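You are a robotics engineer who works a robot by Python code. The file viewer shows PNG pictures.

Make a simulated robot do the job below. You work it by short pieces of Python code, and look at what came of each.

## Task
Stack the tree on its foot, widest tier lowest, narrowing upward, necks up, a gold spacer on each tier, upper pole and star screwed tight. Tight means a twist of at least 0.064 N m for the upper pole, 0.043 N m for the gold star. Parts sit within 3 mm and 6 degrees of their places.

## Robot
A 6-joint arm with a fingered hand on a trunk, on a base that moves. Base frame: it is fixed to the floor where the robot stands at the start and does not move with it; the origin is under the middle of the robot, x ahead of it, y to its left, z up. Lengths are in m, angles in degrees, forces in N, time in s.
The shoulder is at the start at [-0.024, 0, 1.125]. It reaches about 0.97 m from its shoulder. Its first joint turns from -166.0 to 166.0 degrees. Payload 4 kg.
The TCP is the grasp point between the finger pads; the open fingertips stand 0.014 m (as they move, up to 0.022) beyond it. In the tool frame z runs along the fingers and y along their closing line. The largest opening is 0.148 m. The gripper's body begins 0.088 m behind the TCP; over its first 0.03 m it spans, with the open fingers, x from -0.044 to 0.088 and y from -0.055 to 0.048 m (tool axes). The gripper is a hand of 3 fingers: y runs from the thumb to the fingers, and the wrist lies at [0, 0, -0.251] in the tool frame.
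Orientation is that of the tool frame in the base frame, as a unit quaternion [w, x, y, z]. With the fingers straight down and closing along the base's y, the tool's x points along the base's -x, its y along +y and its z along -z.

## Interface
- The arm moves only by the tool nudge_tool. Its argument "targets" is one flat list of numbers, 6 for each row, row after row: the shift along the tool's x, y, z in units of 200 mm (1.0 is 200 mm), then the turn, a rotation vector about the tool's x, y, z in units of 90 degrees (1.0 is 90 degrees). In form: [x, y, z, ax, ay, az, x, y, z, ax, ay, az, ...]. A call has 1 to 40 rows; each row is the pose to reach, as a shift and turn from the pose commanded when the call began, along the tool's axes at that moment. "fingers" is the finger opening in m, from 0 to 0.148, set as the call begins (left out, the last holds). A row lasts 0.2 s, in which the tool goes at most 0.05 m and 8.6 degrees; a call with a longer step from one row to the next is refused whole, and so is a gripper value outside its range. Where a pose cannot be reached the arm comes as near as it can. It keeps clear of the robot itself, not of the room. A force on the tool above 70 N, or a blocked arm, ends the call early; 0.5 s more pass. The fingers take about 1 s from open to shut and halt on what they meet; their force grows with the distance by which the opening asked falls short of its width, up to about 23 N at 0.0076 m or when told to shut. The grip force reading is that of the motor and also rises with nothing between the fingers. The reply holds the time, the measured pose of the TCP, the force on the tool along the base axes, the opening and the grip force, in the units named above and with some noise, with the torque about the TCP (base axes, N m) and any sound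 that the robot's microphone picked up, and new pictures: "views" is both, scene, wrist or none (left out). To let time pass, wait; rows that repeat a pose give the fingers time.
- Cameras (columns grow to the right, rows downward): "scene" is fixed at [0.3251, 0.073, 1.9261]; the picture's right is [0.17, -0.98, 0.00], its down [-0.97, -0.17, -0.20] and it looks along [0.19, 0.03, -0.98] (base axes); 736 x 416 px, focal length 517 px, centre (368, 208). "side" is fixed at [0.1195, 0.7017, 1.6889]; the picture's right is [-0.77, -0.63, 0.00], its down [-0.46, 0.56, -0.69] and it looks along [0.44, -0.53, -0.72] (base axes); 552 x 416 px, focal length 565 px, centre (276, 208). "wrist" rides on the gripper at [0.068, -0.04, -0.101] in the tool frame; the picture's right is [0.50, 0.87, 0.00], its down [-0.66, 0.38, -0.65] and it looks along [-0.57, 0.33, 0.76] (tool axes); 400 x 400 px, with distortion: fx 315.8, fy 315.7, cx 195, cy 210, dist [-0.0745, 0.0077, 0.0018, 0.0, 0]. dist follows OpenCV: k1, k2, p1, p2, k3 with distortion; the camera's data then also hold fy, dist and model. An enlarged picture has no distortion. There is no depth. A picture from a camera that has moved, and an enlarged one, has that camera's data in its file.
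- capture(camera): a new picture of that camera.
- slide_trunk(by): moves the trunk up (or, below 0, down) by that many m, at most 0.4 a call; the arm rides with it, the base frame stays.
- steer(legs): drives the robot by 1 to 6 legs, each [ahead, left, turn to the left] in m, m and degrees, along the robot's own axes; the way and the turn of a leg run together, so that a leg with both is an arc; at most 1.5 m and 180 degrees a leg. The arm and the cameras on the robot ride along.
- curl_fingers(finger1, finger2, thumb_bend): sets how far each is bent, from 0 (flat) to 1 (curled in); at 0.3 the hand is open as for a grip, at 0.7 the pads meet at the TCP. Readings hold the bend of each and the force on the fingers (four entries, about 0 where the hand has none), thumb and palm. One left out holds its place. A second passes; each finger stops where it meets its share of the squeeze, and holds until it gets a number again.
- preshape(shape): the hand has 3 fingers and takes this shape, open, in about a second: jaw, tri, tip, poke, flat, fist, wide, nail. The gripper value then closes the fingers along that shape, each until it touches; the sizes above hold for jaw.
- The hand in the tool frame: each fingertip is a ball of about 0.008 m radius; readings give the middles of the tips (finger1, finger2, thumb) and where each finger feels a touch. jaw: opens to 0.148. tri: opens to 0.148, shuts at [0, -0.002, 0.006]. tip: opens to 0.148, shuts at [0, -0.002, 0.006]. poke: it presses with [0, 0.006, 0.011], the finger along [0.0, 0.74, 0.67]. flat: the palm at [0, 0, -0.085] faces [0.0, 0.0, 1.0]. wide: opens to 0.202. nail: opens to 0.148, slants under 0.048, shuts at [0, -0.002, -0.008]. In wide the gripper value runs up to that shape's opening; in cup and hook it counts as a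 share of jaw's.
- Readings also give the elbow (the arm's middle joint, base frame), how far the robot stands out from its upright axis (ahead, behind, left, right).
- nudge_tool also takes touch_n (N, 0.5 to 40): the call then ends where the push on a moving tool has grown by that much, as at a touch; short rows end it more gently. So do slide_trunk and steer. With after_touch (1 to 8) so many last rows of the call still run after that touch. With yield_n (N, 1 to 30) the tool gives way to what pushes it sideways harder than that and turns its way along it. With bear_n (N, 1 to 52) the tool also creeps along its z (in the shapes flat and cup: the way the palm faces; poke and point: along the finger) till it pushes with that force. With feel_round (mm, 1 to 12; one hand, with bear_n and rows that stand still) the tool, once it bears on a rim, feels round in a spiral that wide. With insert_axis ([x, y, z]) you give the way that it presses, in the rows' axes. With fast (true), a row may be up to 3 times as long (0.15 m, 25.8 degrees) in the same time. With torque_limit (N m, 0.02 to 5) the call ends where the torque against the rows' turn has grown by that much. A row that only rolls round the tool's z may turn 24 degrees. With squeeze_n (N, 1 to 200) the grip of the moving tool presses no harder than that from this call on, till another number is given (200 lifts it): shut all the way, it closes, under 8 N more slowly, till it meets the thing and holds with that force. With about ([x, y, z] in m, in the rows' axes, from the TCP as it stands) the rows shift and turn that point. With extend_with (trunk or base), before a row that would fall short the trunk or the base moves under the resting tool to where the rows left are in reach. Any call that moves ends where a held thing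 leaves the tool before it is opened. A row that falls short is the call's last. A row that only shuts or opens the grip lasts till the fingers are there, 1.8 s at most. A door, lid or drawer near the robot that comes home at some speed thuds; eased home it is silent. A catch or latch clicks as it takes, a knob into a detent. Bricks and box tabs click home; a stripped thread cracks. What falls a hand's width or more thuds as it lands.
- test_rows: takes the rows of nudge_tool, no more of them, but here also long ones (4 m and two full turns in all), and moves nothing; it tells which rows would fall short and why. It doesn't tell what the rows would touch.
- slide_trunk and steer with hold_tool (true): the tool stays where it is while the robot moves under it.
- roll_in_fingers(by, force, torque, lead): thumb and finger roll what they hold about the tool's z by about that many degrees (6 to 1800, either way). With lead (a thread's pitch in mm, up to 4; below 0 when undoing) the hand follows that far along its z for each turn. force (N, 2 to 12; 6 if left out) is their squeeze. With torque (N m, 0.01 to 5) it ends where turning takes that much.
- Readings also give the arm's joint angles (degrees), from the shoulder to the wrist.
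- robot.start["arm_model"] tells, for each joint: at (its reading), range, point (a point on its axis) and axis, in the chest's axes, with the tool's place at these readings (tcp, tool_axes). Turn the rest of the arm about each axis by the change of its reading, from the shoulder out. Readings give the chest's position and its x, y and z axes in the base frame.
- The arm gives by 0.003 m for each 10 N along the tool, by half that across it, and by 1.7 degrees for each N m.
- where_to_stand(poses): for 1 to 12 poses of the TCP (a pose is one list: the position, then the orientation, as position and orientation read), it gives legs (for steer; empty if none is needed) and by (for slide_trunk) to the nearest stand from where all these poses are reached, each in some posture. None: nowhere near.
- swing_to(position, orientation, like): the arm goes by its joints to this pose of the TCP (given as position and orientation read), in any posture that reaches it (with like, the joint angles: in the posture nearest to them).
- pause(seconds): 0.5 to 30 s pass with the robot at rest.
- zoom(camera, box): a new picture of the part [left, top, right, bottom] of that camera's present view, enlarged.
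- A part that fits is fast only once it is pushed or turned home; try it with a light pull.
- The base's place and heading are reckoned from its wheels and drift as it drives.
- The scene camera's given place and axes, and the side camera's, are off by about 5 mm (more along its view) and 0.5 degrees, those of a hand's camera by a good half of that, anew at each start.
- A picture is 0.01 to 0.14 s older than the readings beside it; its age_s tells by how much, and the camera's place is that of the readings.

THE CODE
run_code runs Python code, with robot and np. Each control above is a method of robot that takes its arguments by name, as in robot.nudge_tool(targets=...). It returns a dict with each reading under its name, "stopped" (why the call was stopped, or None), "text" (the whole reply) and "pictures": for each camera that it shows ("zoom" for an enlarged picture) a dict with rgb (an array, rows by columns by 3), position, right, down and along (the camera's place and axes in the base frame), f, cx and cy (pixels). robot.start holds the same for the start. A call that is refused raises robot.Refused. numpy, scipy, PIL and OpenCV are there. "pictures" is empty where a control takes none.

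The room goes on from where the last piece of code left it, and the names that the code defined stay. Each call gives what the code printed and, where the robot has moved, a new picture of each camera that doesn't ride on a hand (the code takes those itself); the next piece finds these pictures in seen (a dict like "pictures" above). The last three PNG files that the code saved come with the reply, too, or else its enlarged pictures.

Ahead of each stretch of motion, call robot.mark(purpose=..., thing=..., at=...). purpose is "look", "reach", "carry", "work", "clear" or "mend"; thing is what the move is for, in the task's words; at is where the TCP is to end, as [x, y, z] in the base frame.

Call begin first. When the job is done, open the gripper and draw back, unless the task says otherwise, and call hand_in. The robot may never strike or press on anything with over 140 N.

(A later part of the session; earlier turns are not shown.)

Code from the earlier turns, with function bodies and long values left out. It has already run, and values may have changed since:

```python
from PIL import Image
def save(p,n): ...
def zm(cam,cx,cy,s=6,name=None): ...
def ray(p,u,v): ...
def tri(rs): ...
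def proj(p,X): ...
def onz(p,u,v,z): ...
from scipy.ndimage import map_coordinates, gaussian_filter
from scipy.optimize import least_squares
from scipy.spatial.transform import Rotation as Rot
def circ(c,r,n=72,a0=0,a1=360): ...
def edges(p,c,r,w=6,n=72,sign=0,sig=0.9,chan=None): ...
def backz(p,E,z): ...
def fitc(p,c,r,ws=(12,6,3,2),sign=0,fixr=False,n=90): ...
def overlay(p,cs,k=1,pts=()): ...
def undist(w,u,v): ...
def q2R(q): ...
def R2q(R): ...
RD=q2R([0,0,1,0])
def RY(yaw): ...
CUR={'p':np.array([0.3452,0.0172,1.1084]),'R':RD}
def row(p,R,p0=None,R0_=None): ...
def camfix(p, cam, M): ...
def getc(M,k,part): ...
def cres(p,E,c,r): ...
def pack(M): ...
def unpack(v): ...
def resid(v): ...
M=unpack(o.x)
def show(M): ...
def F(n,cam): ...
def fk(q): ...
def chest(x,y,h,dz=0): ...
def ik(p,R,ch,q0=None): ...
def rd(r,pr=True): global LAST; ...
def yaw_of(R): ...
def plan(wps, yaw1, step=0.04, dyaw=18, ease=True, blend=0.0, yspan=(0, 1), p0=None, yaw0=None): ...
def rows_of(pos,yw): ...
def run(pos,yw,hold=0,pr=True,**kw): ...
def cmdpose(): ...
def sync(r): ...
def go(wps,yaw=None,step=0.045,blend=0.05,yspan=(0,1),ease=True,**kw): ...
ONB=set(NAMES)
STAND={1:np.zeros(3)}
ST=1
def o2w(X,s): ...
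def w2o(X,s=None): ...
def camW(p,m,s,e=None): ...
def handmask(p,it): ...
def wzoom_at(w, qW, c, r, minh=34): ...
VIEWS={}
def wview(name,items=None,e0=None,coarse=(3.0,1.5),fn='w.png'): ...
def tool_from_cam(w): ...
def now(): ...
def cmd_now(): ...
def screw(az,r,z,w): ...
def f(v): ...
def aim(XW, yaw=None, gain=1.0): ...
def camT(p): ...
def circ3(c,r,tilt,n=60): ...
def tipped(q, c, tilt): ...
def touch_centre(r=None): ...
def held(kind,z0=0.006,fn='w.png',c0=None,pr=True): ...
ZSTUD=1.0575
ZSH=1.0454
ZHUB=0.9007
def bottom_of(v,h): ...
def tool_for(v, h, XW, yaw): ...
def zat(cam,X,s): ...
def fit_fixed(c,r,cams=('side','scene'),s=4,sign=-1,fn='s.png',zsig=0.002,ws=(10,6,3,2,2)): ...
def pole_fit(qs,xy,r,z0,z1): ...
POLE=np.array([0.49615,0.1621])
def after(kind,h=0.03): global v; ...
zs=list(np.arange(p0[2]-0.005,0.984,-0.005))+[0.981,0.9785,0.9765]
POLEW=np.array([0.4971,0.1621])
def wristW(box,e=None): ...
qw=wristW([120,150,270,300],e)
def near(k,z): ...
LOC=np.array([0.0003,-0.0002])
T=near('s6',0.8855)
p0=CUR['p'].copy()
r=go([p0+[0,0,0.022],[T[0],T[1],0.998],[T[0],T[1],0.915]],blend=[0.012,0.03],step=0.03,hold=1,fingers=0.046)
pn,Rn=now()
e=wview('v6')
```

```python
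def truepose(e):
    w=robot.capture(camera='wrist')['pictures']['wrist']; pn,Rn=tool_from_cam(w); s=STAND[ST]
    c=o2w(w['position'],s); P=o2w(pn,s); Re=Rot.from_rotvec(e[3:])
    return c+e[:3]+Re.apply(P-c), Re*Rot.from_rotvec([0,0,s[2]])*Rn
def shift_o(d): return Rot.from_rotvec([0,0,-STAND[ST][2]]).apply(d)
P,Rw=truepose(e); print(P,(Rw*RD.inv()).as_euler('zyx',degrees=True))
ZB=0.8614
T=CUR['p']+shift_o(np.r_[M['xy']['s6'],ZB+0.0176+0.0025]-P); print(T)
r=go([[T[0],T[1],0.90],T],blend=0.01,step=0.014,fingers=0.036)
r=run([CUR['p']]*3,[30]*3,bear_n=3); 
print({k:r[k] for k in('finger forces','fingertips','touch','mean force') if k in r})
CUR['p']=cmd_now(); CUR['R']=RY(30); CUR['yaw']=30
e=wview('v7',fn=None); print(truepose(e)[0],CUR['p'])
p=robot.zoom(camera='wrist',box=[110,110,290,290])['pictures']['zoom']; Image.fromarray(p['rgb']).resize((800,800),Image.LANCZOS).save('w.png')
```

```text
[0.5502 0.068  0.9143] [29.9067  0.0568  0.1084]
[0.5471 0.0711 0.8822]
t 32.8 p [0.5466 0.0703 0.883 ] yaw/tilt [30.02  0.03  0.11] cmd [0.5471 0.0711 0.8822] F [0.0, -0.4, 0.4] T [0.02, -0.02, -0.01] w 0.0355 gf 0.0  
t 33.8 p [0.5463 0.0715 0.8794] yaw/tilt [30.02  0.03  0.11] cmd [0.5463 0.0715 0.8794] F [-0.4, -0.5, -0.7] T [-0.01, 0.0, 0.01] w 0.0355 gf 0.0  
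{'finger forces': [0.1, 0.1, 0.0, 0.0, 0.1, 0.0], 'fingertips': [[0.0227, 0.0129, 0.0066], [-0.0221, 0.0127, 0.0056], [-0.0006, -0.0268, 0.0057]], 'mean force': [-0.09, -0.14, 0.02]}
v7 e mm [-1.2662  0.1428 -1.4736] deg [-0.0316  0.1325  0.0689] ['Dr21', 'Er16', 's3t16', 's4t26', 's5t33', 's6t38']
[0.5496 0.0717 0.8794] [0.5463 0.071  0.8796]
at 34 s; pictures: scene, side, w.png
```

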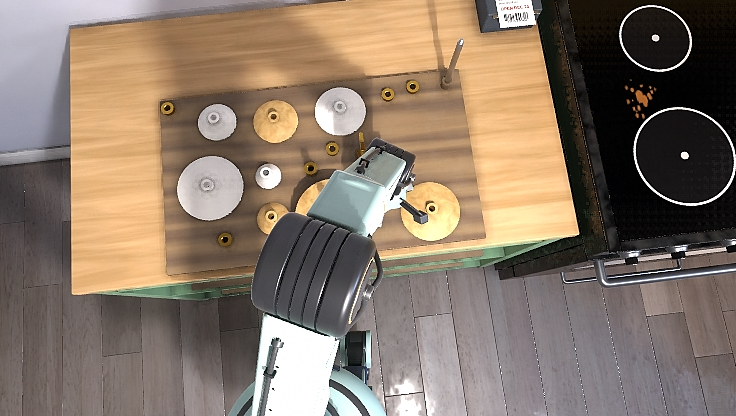

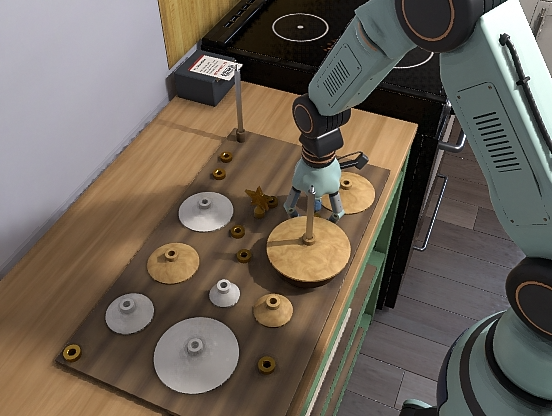

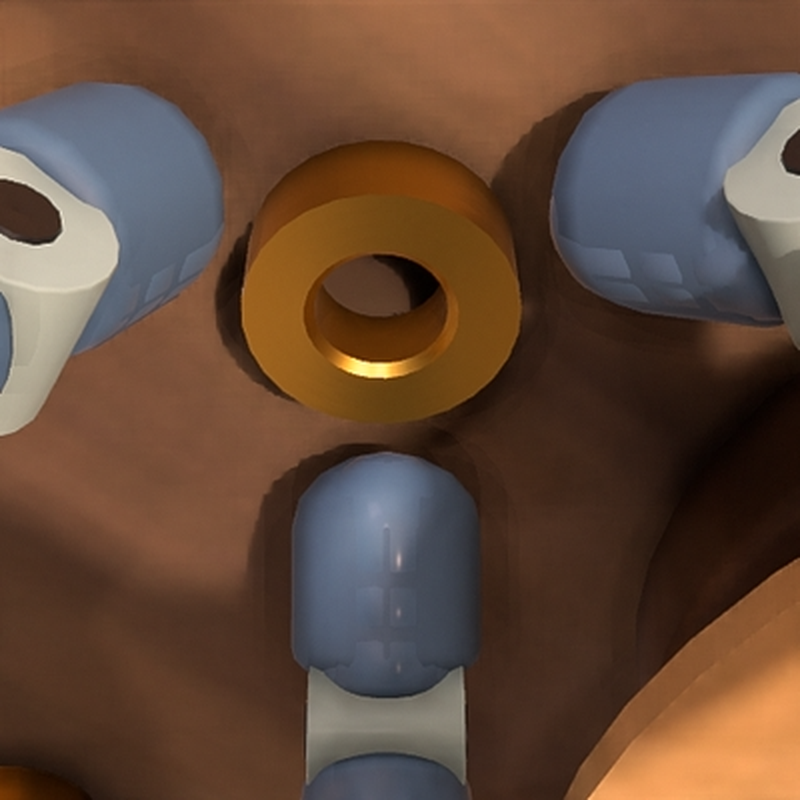

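```python
T=CUR['p']+[0.0003,-0.0009,-0.001]
r=run([T]*4,[30]*4,bear_n=3); 
print({k:r[k] for k in('finger forces','fingertips','touch','mean force') if k in r})
CUR['p']=cmd_now(); CUR['R']=RY(30); CUR['yaw']=30
e=wview('v8',fn=None); print(truepose(e)[0],CUR['p'])
```

```text
t 34.7 p [0.5478 0.0696 0.8775] yaw/tilt [30.02 -0.11  0.03] cmd [0.5478 0.0696 0.8775] F [0.4, 0.2, 1.7] T [0.01, -0.05, 0.0] w 0.0355 gf 0.1  
{'finger forces': [0.1, 1.4, 0.0, 0.0, 1.4, 0.0], 'fingertips': [[0.0227, 0.0129, 0.0066], [-0.0221, 0.0127, 0.0056], [-0.0006, -0.0268, 0.0057]], 'touch': [None, [-0.0214, 0.0123, 0.0146], [0.0006, -0.0282, 0.0147]], 'mean force': [0.34, 0.31, 1.8]}
v8 e mm [-1.161   0.5395 -1.468 ] deg [-0.0136  0.0128  0.127 ] ['Dr22', 's3t16', 's4t24', 's5t33', 's6t41']
[0.5498 0.0708 0.877 ] [0.5466 0.0702 0.8756]
at 35 s; pictures: scene, side, 369_zoom.png, 370_zoom.png, 371_zoom.png
```

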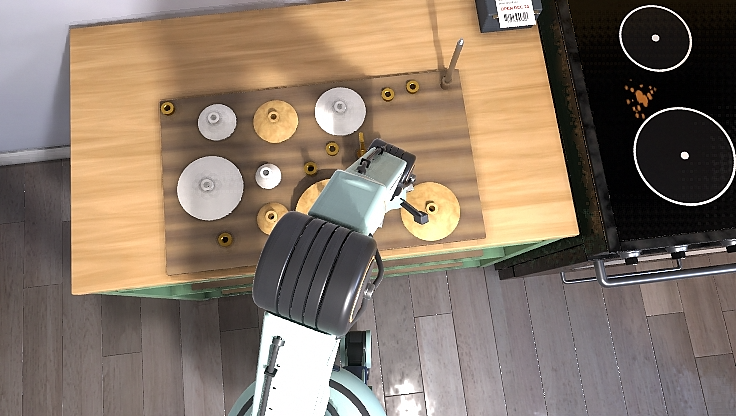

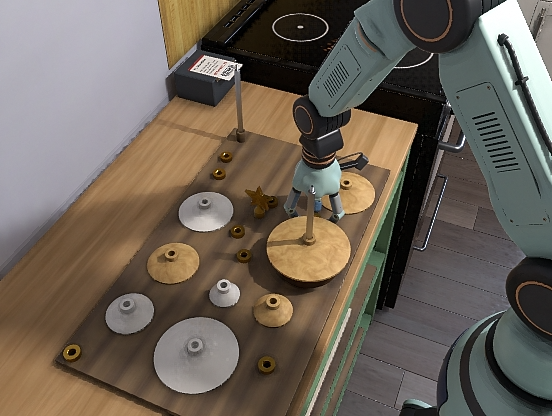

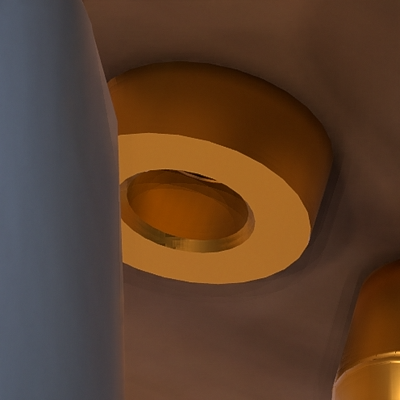

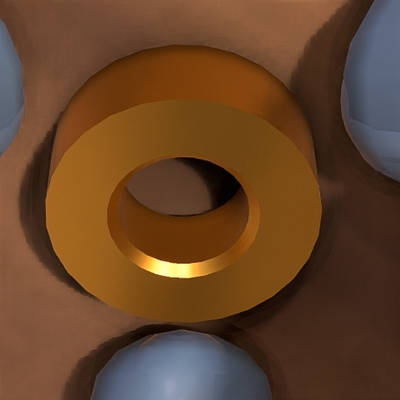

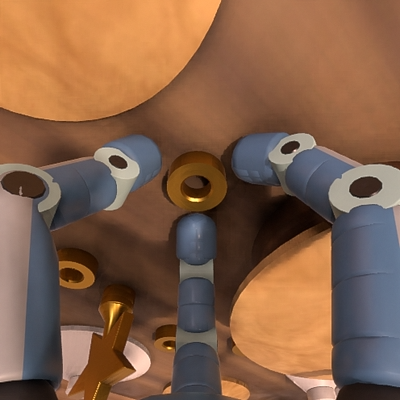

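```python
r=run([CUR['p']]*3,[30]*3,fingers=0.0,squeeze_n=10,bear_n=3)
print({k:r[k] for k in('finger forces','fingertips','touch','mean force') if k in r})
CUR['p']=cmd_now(); CUR['R']=RY(30); CUR['yaw']=30
v=held('s6',fn='h.png')
```

```text
t 35.8 p [0.5483 0.0699 0.8775] yaw/tilt [30.02 -0.08  0.14] cmd [0.5483 0.0699 0.8775] F [0.3, -0.4, 2.3] T [0.06, -0.04, -0.03] w 0.0208 gf 10.0  
{'finger forces': [6.7, 7.8, 0.0, 0.1, 6.3, 0.0], 'fingertips': [[0.017, 0.0106, 0.0056], [-0.0153, 0.0076, 0.0067], [-0.0007, -0.0182, 0.0058]], 'touch': [[0.0124, 0.0074, 0.0057], [-0.0107, 0.0072, 0.0076], [0.002, -0.0139, 0.0058]], 'mean force': [1.09, -1.33, 3.38]}
held s6 top mm [-0.9699  1.3597  8.7816] tilt [-1.2792 -0.4189] inl 0.86 [21, 55]
at 36 s; pictures: scene, side, h.png
```

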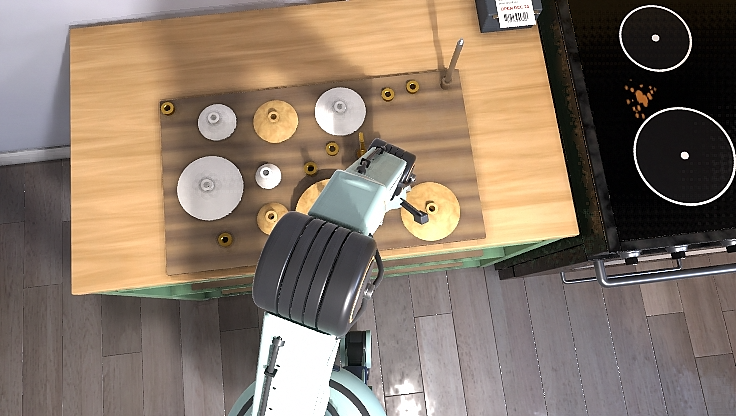

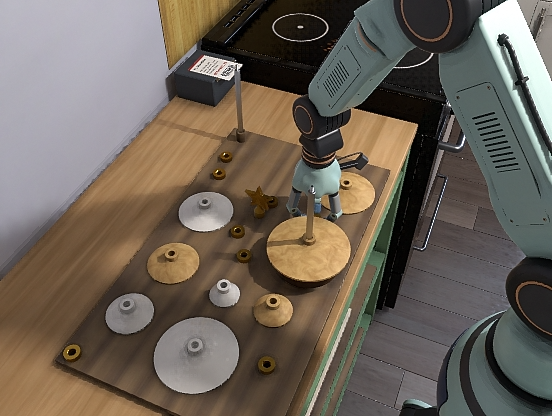

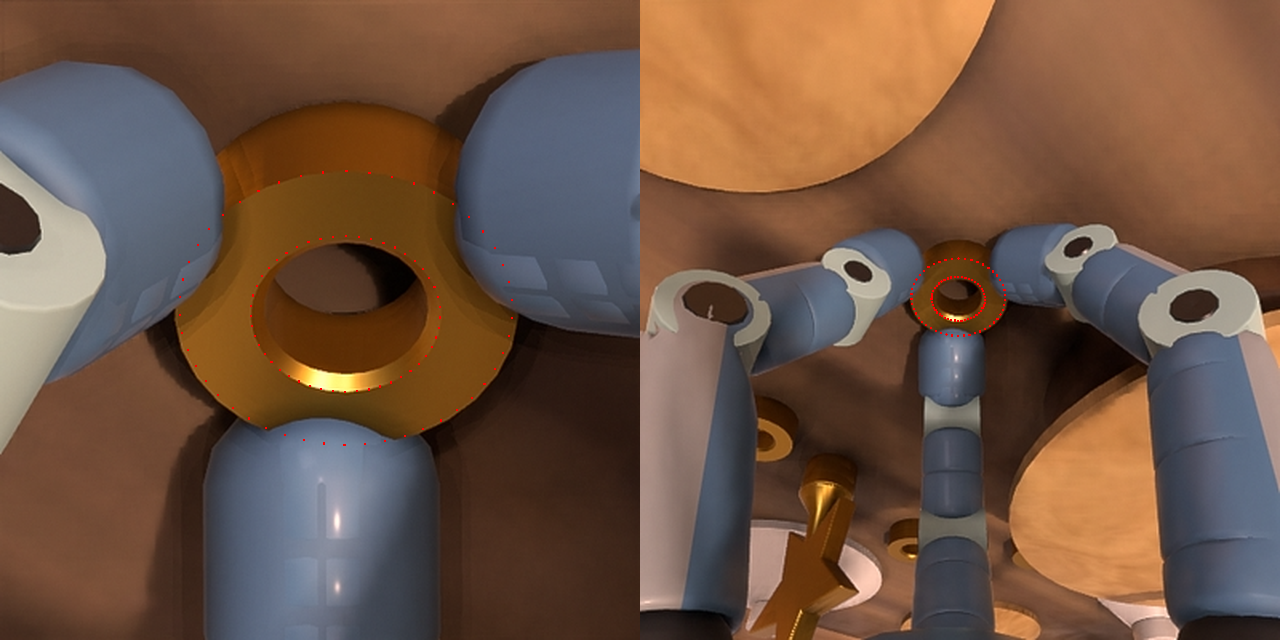

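```python
e=wview('v9',fn=None,items=[(k,'rim') for k in 'DE']+[(k,'top') for k in('s3','s4','s5')],e0=e); P,Rw=truepose(e); print(P)
q=camT(robot.zoom(camera='wrist',box=[145,135,245,235])['pictures']['zoom']); mk=handmask(q,4)
zt=P[2]-M['zs']; print('top at',zt)
def fitm(q,c,r,sign=0,ws=(5,3,2),sel=None):
    c=np.array(c,float)
    for w in ws:
        E,st=edges(q,c,r,w,120,sign); E=E[~mk[E[:,1].astype(int),E[:,0].astype(int)]]
        o=least_squares(lambda u:cres(q,E,np.r_[u[:2],c[2]],u[2]),[c[0],c[1],r],x_scale=1e-3,loss='cauchy',f_scale=.6); c[:2]=o.x[:2]; r=o.x[2]
    return c,r,int((abs(o.fun)<1).sum()),len(E)
c0=[0.0008,0.0003,zt]
for r0 in(0.0135,0.0075,0.0065): print(fitm(q,c0,r0))
Image.fromarray(overlay(q,[(np.array(c0),.0135),(np.array(c0),.0075),(np.array(c0)+[0,0,.01],.0135),(np.array(c0)+[0,0,.009],.0065)],2)).save('h.png')
```

```text
v9 e mm [-1.3283  0.5095 -1.3816] deg [-0.0273 -0.0428  0.1079] ['Dr20', 's4t20', 's5t24']
[0.5503 0.071  0.8771]
top at 0.005759795614587171
(array([0.0008, 0.0003, 0.0058]), np.float64(0.01344586210127221), 65, 67)
(array([0.0009, 0.0003, 0.0058]), np.float64(0.007474829333615123), 96, 98)
(array([ 0.0015, -0.0001,  0.0058]), np.float64(0.006396319204373661), 120, 120)
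at 36 s; pictures: h.png
```

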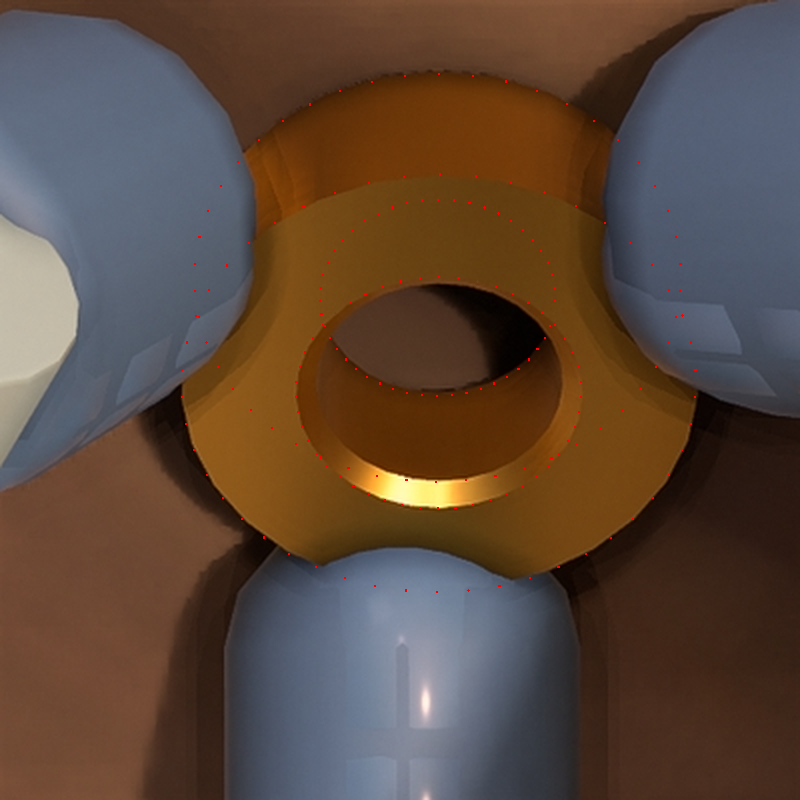

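```python
RB=0.0066
def held(kind,z0=0.0058,fn='h.png',pr=True,zsig=0.0015):
    p=robot.zoom(camera='wrist',box=[135,125,255,245])['pictures']['zoom']; pf=robot.zoom(camera='wrist',box=[0,0,400,400])['pictures']['zoom']
    qs=[camT(p),camT(pf)]
    for q in qs: q['fl']=gaussian_filter(q['rgb'].astype(float),(.9,.9,0)); q['mask']=handmask(q,3)
    if len(kind)==1: cs=[(0,0.0,M['rn'],0,180),(0,0.0,RB,0,180),(1,M['zt']-M['zr'],M['r'][kind],-1,180 if kind<'F' else 100)]
    else: cs=[(0,0.0,0.01345,0,180),(0,0.0,0.00748,0,180),(0,0.010,0.01345,0,40)]
    q=qs[0]; g=np.sqrt(sum(gaussian_filter(q['rgb'][:,:,k].astype(float),1.5,order=o)**2 for k in range(3) for o in((0,1),(1,0))))
    g=np.minimum(g,5); g[q['mask']]=0; g=gaussian_filter(g,1.0); best=[]
    base=np.vstack([circ([0,0,0],r,24) for i,dz,r,sg,a in cs[:2]])
    for x in np.arange(-.006,.0061,.0003):
        for y in np.arange(-.006,.0061,.0003):
            U=proj(q,base+[x,y,z0]).astype(int).clip(0,399); best.append((g[U[:,1],U[:,0]].sum(),x,y,z0))
    v=np.r_[max(best)[1:],0,0]
    for wd in (5,4,3,2,2):
        ob=[]
        for i,dz,r,sg,arc in cs:
            qq=tipped(qs[i],v[:3],v[3:])
            E,st=edges(qq,np.array([0,0,dz]),r,w=wd if i==0 else (wd-1)**2+1,n=90,sign=sg)
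            if len(E):
                X=backz(qq,E,dz); a=(np.degrees(np.arctan2(X[:,1],X[:,0]))+30+180)%360-180
                E=E[(abs(a)<=arc)&~qs[i]['mask'][E[:,1].astype(int),E[:,0].astype(int)]]
            ob.append(E)
        f=lambda u:np.concatenate([cres(tipped(qs[i],u[:3],u[3:]),E,np.array([0,0,dz]),r) for (i,dz,r,sg,a),E in zip(cs,ob) if len(E)]+[u[3:]/0.05,[(u[2]-z0)/zsig]])
        o=least_squares(f,v,x_scale=1e-3,loss='cauchy',f_scale=max(0.5,wd/3)); v=o.x
    if pr: print('held',kind,'top mm',v[:3]*1000,'tilt',np.degrees(v[3:]),'inl',round((abs(o.fun)<1).mean(),2),[len(E) for E in ob])
    if fn: Image.fromarray(np.hstack([overlay(tipped(qs[j],v[:3],v[3:]),[(np.array([0,0,dz]),r) for i,dz,r,sg,a in cs],1.6) for j in (0,1)])).save(fn)
    return v
v=held('s6',fn=None)
T=tool_for(v,0.010,np.r_[POLEW,ZSTUD+0.007],30); print(T)
robot.mark(purpose='carry',thing='gold spacer',at=[T[0],T[1],0.977])
p0=CUR['p'].copy()
pos,yw=plan([p0+[0,0,0.2],[T[0]+0.01,T[1]-0.02,T[2]+0.008],T],30,step=0.035,blend=[0.05,0.02],p0=p0+[0,0,0.012])
r=run([p0+[0,0,0.005],p0+[0,0,0.012]]+list(pos),[30,30]+list(yw),hold=2)
ONB.discard('s6'); print({k:r[k] for k in('finger forces','touch') if k in r})
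v=held('s6'); e=wview('v10'); P,Rw=truepose(e); print('bottom',P+Rw.apply(bottom_of(v,.01)),POLE)
```

```text
held s6 top mm [1.2203 0.0868 5.1582] tilt [0.5012 0.911 ] inl 1.0 [50, 70, 18]
[0.4949 0.1608 1.0797]
t 39.0 p [0.4937 0.1595 1.0789] yaw/tilt [30.02 -0.11  0.03] cmd [0.4949 0.1608 1.0797] F [-0.2, 0.3, -0.1] T [-0.02, 0.0, -0.01] w 0.0212 gf 9.7  
{'finger forces': [10.6, 9.8, 0.0, 0.0, 7.4, 0.0], 'touch': [[0.0124, 0.0087, 0.005], [-0.0097, 0.0074, 0.0058], [0.0011, -0.0119, 0.0061]]}
held s6 top mm [1.9141 0.6518 4.8281] tilt [ 0.8291 -0.6277] inl 0.99 [47, 81, 15]
v10 e mm [-0.3158  0.6544 -0.9089] deg [-0.063   0.0771  0.0696] ['Br35', 'Dr20', 'Er39', 'Fr21', 'Hr20', 'Bt38', 's1t18', 's4t42', 's5t46']
bottom [0.496  0.1609 1.064 ] [0.4961 0.1621]
at 39 s; pictures: scene, side, h.png, w.png
```

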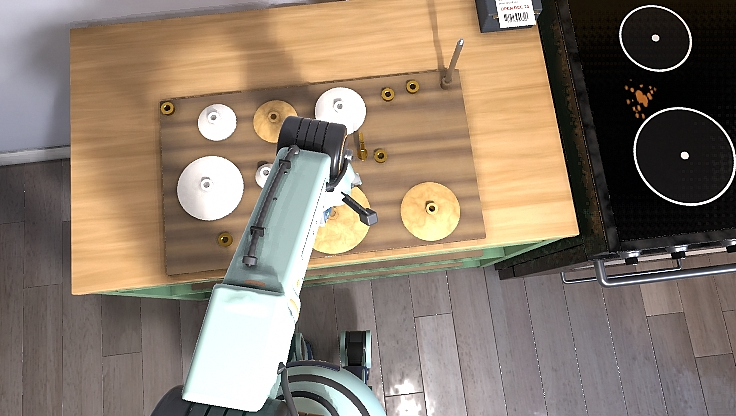

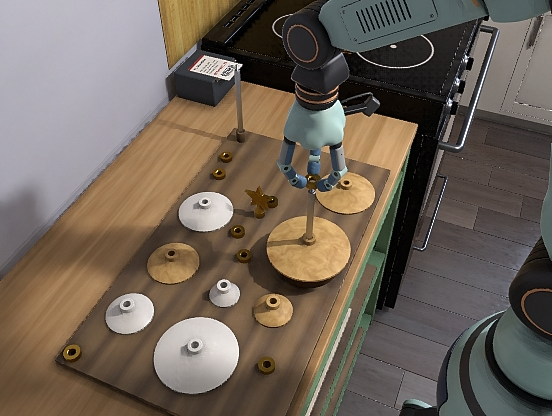

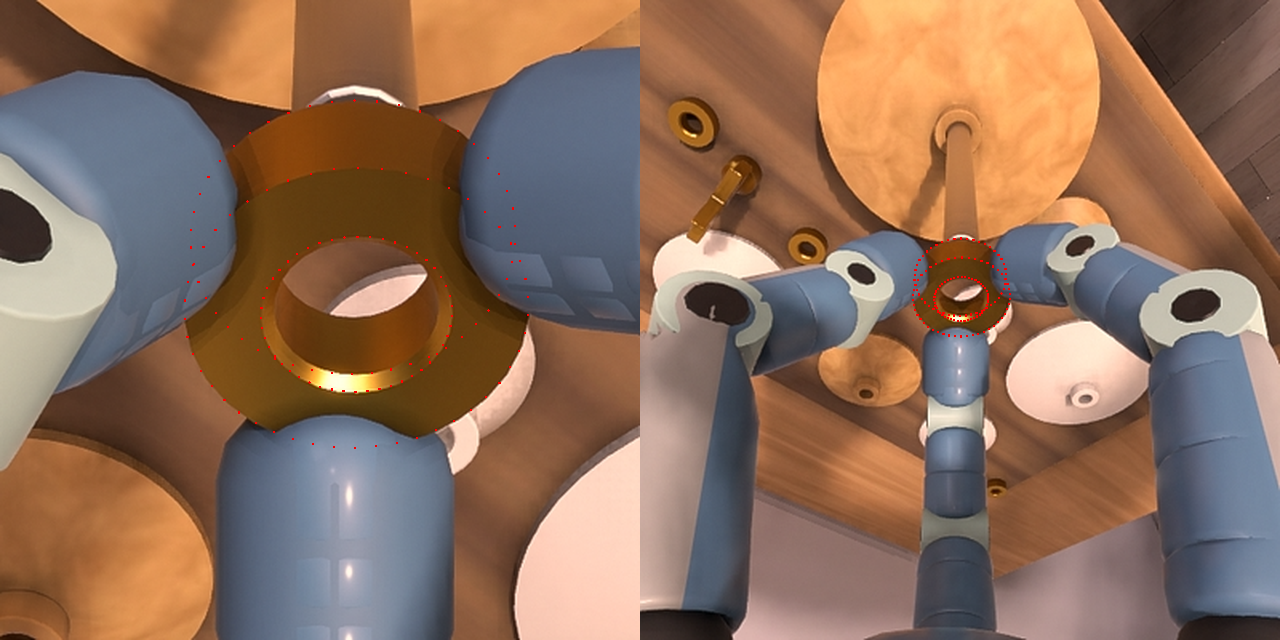

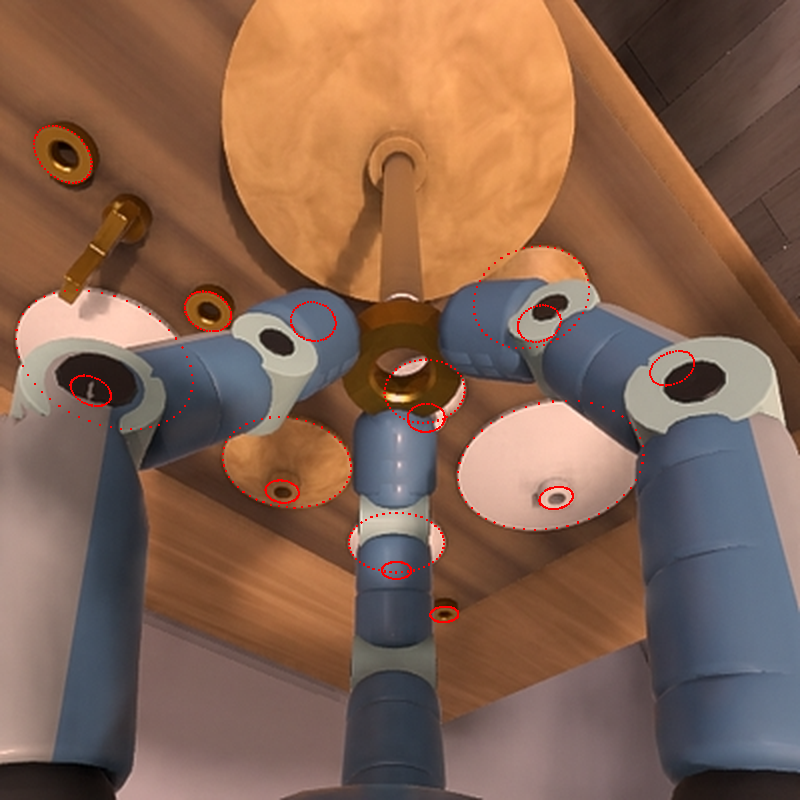

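```python
DIFF=[]
def logdiff(tag,e):
    P,Rw=truepose(e); d=P-o2w(CUR['p'],STAND[ST]); pn,_=now(); DIFF.append((tag,ST,CUR['p'].copy(),d))
    print(tag,'true-cmd mm',np.round(d*1000,2),'now-cmd',np.round((pn-CUR['p'])*1000,2),'read-cmd',np.round((np.array(LAST['position'])-CUR['p'])*1000,2),'chest',LAST.get('chest position'))
    return P,Rw
logdiff('hover s6',e)
def resync(yaw):
    CUR['p']=cmd_now(); CUR['R']=RY(yaw); CUR['yaw']=yaw
p0=CUR['p']+[0.0003,0.0005,0]
zs=[1.075,1.070,1.0665,1.0635,1.061,1.0585,1.0555,1.051]+list(np.arange(1.046,0.984,-0.005))+[0.9815,0.9785,0.9765]
r=run([[p0[0],p0[1],z] for z in zs],[30]*len(zs),touch_n=4)
if r['stopped']: resync(30)
v=held('s6'); e=wview('v11',fn=None); P,Rw=logdiff('down s6',e); print('bottom',P+Rw.apply(bottom_of(v,.01)),POLE)
```

```text
hover s6 true-cmd mm [-0.44 -1.48 -0.84] now-cmd [ 0.1  -2.07  0.19] read-cmd [-1.15 -1.34 -0.76] chest [0.0729, 0.139, 1.1286]
t 44.2 p [0.4957 0.1616 0.9754] yaw/tilt [30.02  0.03  0.11] cmd [0.4952 0.1613 0.9765] F [0.6, -0.7, 0.0] T [0.05, 0.03, 0.03] w 0.0222 gf 10.2  
held s6 top mm [1.7857 0.5513 4.6445] tilt [0.8177 0.2181] inl 0.99 [51, 55, 20]
v11 e mm [-1.0308  0.4612 -1.0414] deg [-0.051   0.0911  0.0722] ['Br34', 'Er43', 'Fr16', 'Hr18', 'Gt33', 's1t23', 's3t34']
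down s6 true-cmd mm [-0.26 -0.66 -0.62] now-cmd [ 1.02 -1.08  0.55] read-cmd [ 0.55  0.26 -1.1 ] chest [0.0729, 0.139, 1.1286]
bottom [0.4965 0.1621 0.9612] [0.4961 0.1621]
at 44 s; pictures: scene, side, h.png
```

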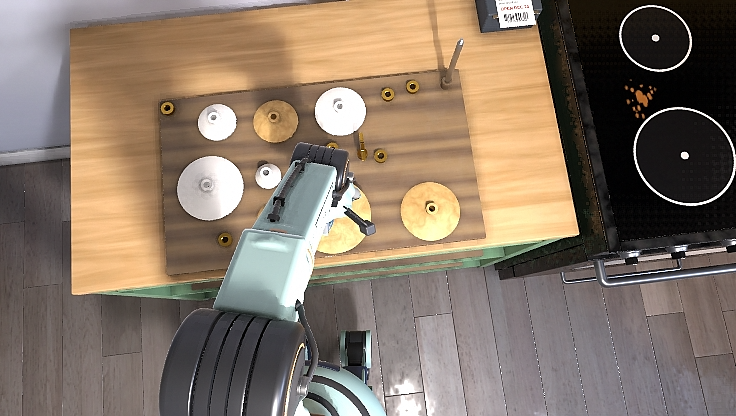

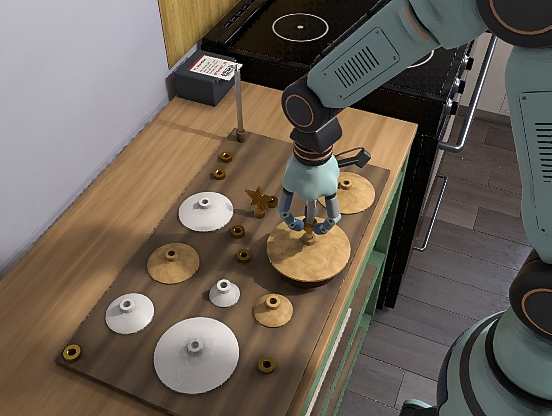

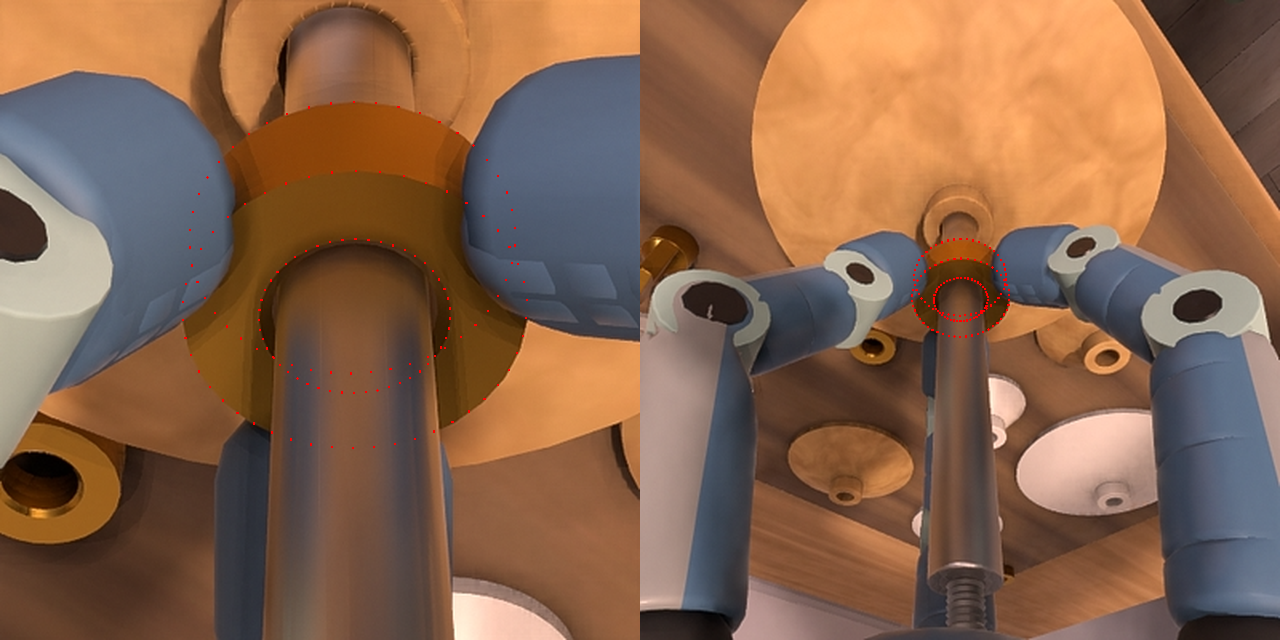

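```python
def release(thing,w=0.046):
    robot.mark(purpose='clear',thing=thing,at=[float(x) for x in CUR['p']+[0,0,0.02]])
    r=run([CUR['p']],[CUR['yaw']],fingers=w)
    s=[l for l in r['text'].split('\n') if 'sound' in l or 'heard' in l]
    if s: print(s)
    return r
def wpic(fn='w.png',box=[100,100,300,300]):
    p=robot.zoom(camera='wrist',box=box)['pictures']['zoom']; Image.fromarray(p['rgb']).resize((700,700),Image.LANCZOS).save(fn)
def dirv(a,d,z=0): return np.array([d*np.cos(np.radians(a)),d*np.sin(np.radians(a)),z])
BIAS=np.array([-0.0005,-0.0002,-0.0005])     # true minus commanded, settled
def tcmd(XW): return w2o(np.array(XW)-BIAS)
release('gold spacer'); zm('side',310,225,5,'s')
T=tcmd(np.r_[M['xy']['B'],0.9035]); robot.mark(purpose='reach',thing='second tier',at=[T[0],T[1],0.897])
p0=CUR['p'].copy()
r=go([p0+[0,0,0.022],p0+dirv(60,0.085,0.028),[T[0],T[1],0.985],T],blend=[0.012,0.03,0.06],step=0.035,fingers=0.040)
e=wview('v12'); P,Rw=logdiff('B',e); print(P,M['xy']['B'])
```

```text
t 45.4 p [0.4958 0.1616 0.9754] yaw/tilt [30.02  0.03  0.11] cmd [0.4952 0.1613 0.9765] F [-0.4, -0.9, -0.2] T [0.03, 0.0, 0.0] w 0.0457 gf 0.1  
t 48.7 p [0.5132 0.4288 0.9052] yaw/tilt [30.02  0.03  0.11] cmd [0.5134 0.4282 0.904 ] F [0.7, 0.6, 0.9] T [0.01, 0.04, 0.0] w 0.0407 gf 0.1  
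v12 e mm [-0.137   3.2986  3.3711] deg [-1.7557  0.036   0.3568] ['s1t21']
B true-cmd mm [0.65 0.12 4.14] now-cmd [ 1.26 -0.3   2.79] read-cmd [-0.22  0.62  1.2 ] chest [0.0729, 0.1391, 1.1286]
[0.5188 0.4301 0.9081] [0.5176 0.4298]
at 49 s; pictures: scene, side, s.png, w.png
```

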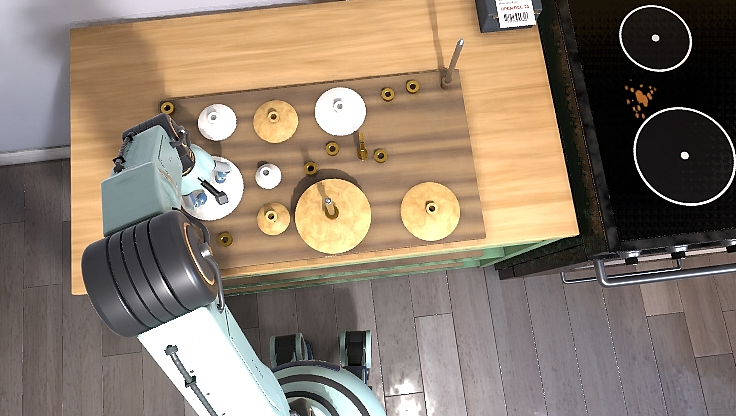

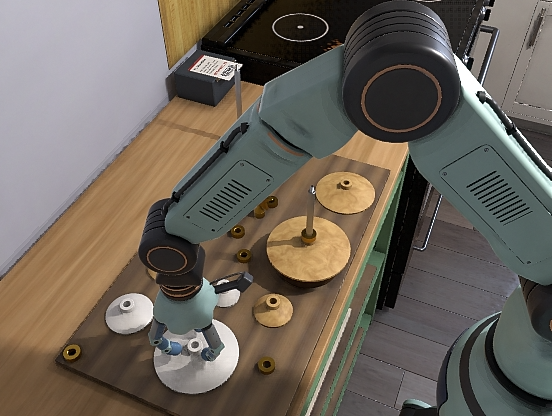

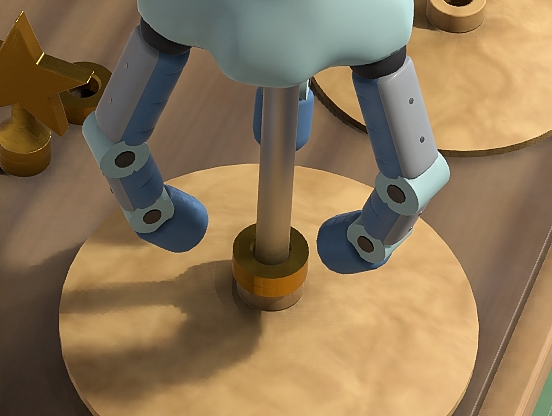

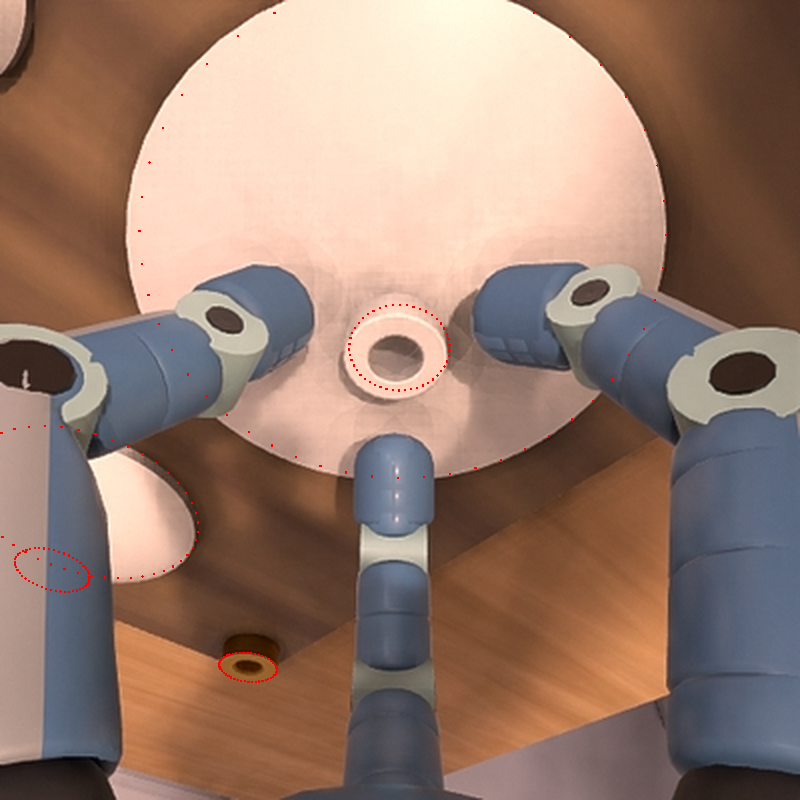

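```python
VIEWS.pop('v12'); DIFF.pop()
v=held('B',z0=0.0135,zsig=0.003)
e=wview('v12',coarse=(10,5,2),fn=None); P,Rw=logdiff('B',e); print(P,M['xy']['B'], P+Rw.apply(v[:3]))
```

```text
held B top mm [ 0.5584 -0.28   12.2115] tilt [ 0.0484 -0.1782] inl 0.89 [80, 81, 59]
v12 e mm [-1.6532  0.6189 -2.6373] deg [-0.0379 -0.0594 -0.0064] ['Br32', 'Fr20', 'Bt21', 's1t23']
B true-cmd mm [-0.29  0.24  0.15] now-cmd [ 1.26 -0.3   2.79] read-cmd [-0.22  0.62  1.2 ] chest [0.0729, 0.1391, 1.1286]
[0.5179 0.4303 0.9041] [0.5176 0.4298] [0.5175 0.4298 0.8919]
at 49 s; pictures: h.png
```

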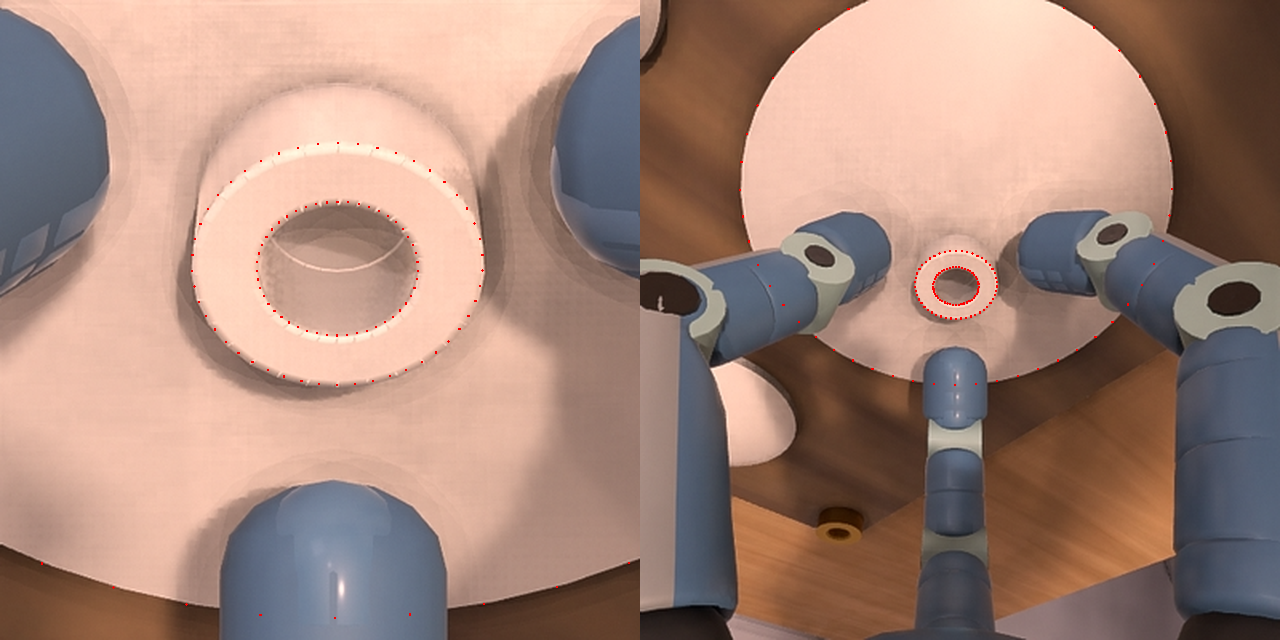

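```python
def e_init():
    pn,_=now(); d=CUR['p']+BIAS-pn
    return np.r_[d,np.radians([-0.04,0.05,0.05])]
def grip(kind,v,ztop,sq,wopen):
    T=CUR['p']+CUR['R'].apply([v[0],v[1],v[2]-ztop]); p0=CUR['p'].copy(); y=CUR['yaw']
    mid=T+[0,0,(p0[2]-T[2])*0.3]
    r=run([mid,T],[y,y],fingers=wopen)
    r=run([T]*3,[y]*3,fingers=0.0,squeeze_n=sq)
    print({k:r[k] for k in('finger forces','touch','mean force') if k in r})
    return held(kind,z0=ztop+0.0005)
v=grip('B',v,0.0048,13,0.034)
```

```text
t 49.6 p [0.5145 0.4284 0.8979] yaw/tilt [30.02  0.03  0.11] cmd [0.5131 0.4277 0.8966] F [-0.1, -0.1, -0.6] T [0.01, -0.02, -0.01] w 0.0345 gf 0.1  
t 50.9 p [0.5144 0.4284 0.8976] yaw/tilt [30.02  0.03  0.11] cmd [0.5131 0.4277 0.8966] F [-0.2, 0.5, -0.3] T [0.0, -0.01, 0.02] w 0.0179 gf 9.6  
{'finger forces': [8.3, 8.5, 0.0, 0.0, 8.8, 0.0], 'touch': [[0.0104, 0.0054, 0.0063], [-0.0107, 0.0049, 0.0064], [-0.0005, -0.0107, 0.0055]], 'mean force': [-0.18, 0.32, 0.15]}
held B top mm [ 0.172  -0.5289  4.417 ] tilt [ 0.025  -0.0248] inl 0.87 [36, 80, 61]
at 51 s; pictures: scene, side, h.png
```

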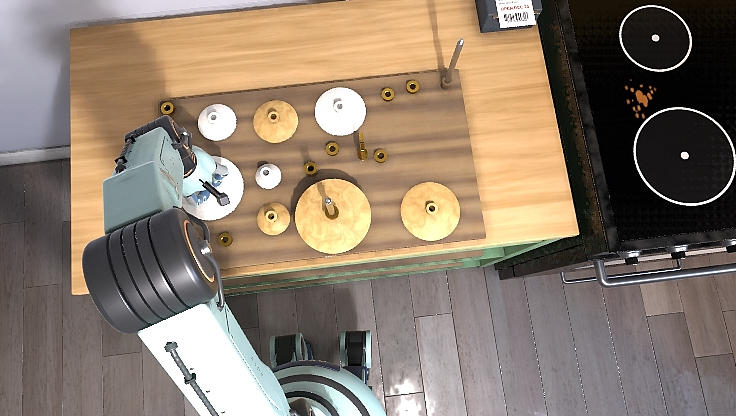

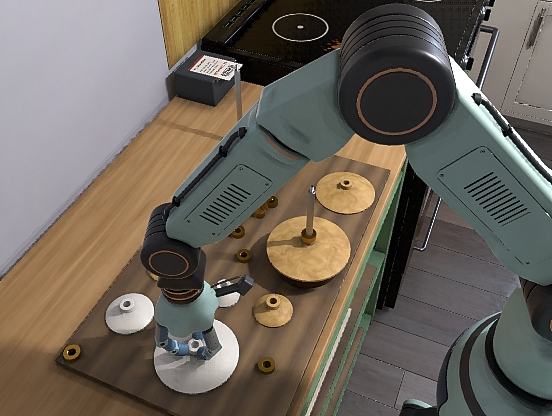

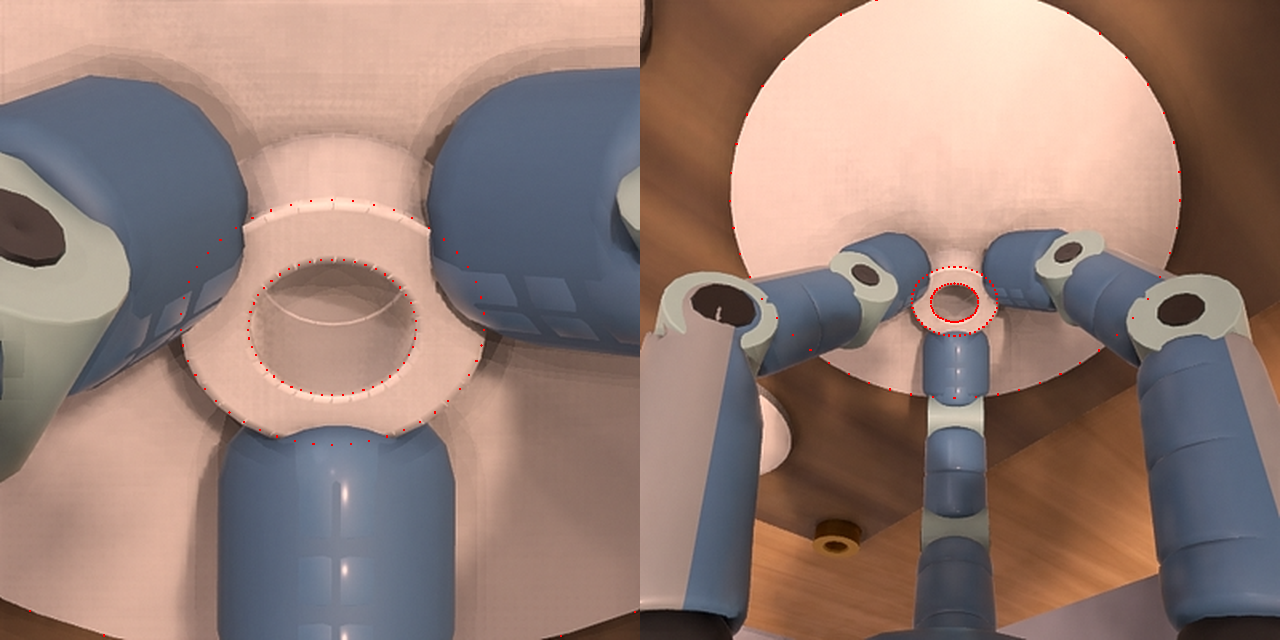

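```python
HT=0.0307
def carry(kind,v,via,ztop,zsh,yaw=30,thing='tier',zend=None,blend=0.06,step=0.038,enter=True,yspan=(0.1,0.85)):
    h=HT if len(kind)==1 else 0.010
    Tt=lambda z:tcmd(np.r_[POLE,z])-RY(yaw).apply(bottom_of(v,h))
    T=Tt(ztop+0.012); p0=CUR['p'].copy(); y0=CUR['yaw']
    robot.mark(purpose='carry',thing=thing,at=[float(T[0]),float(T[1]),float(zend or T[2])])
    W=via(p0,T)+[T]
    pos,yw=plan(W,yaw,step=step,blend=blend,p0=p0+[0,0,0.012],yspan=yspan)
    pos=[p0+[0,0,0.004],p0+[0,0,0.012]]+list(pos); yw=[y0,y0]+list(yw)
    if enter:
        zs=[ztop+0.006,ztop+0.002,ztop-0.002,ztop-0.006,zsh+0.0035]; pos+=[Tt(z) for z in zs]; yw+=[yaw]*len(zs)
    else: pos+=[Tt(ztop+0.006)]; yw+=[yaw]
    print('rows',len(pos)); r=run(pos,yw); ONB.discard(kind); return r
def measure(kind,tag,fn='h.png',coarse=(4,2)):
    global v,e
    h=HT if len(kind)==1 else 0.010
    v=held(kind,z0=v[2],fn=fn); e=wview(tag,e0=e_init(),fn=None,coarse=coarse); P,Rw=logdiff(tag,e)
    B=P+Rw.apply(bottom_of(v,h)); print('bottom',B,'err mm',np.round((B[:2]-POLE)*1000,2)); return B
r=carry('B',v,lambda p0,T:[p0+[0,0,0.12],np.r_[T[:2]+dirv(85,0.12)[:2],T[2]+0.015],T+[0,0,0.012]],ZSTUD,ZSH,thing='second tier',zend=0.977,blend=[0.07,0.05,0.012])
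B=measure('B','v13')
c=fit_fixed(np.r_[POLE,B[2]+0.004],0.069,sign=-1)
```

```text
rows 21
t 55.5 p [0.4928 0.1599 1.0844] yaw/tilt [30.02  0.03  0.11] cmd [0.4931 0.1609 1.0845] F [-0.7, 0.4, -1.8] T [-0.02, 0.02, 0.0] w 0.0182 gf 12.8  
held B top mm [-0.2517 -0.9347  4.3213] tilt [-0.6568  1.1817] inl 0.77 [30, 86, 54]
v13 e mm [-0.7422  0.6796 -0.448 ] deg [-0.0719  0.0507  0.0602] ['Er22', 'Fr20', 's1t17', 's5t46']
v13 true-cmd mm [-0.84 -0.85 -0.16] now-cmd [ 0.06 -1.45  0.4 ] read-cmd [-0.28 -1.   -0.12] chest [0.073, 0.139, 1.1286]
bottom [0.4956 0.1613 1.0493] err mm [-0.57 -0.77]
fixed fit [0.4958 0.1613 1.0533] [48, 52]
at 55 s; pictures: scene, side, h.png, s.png
```

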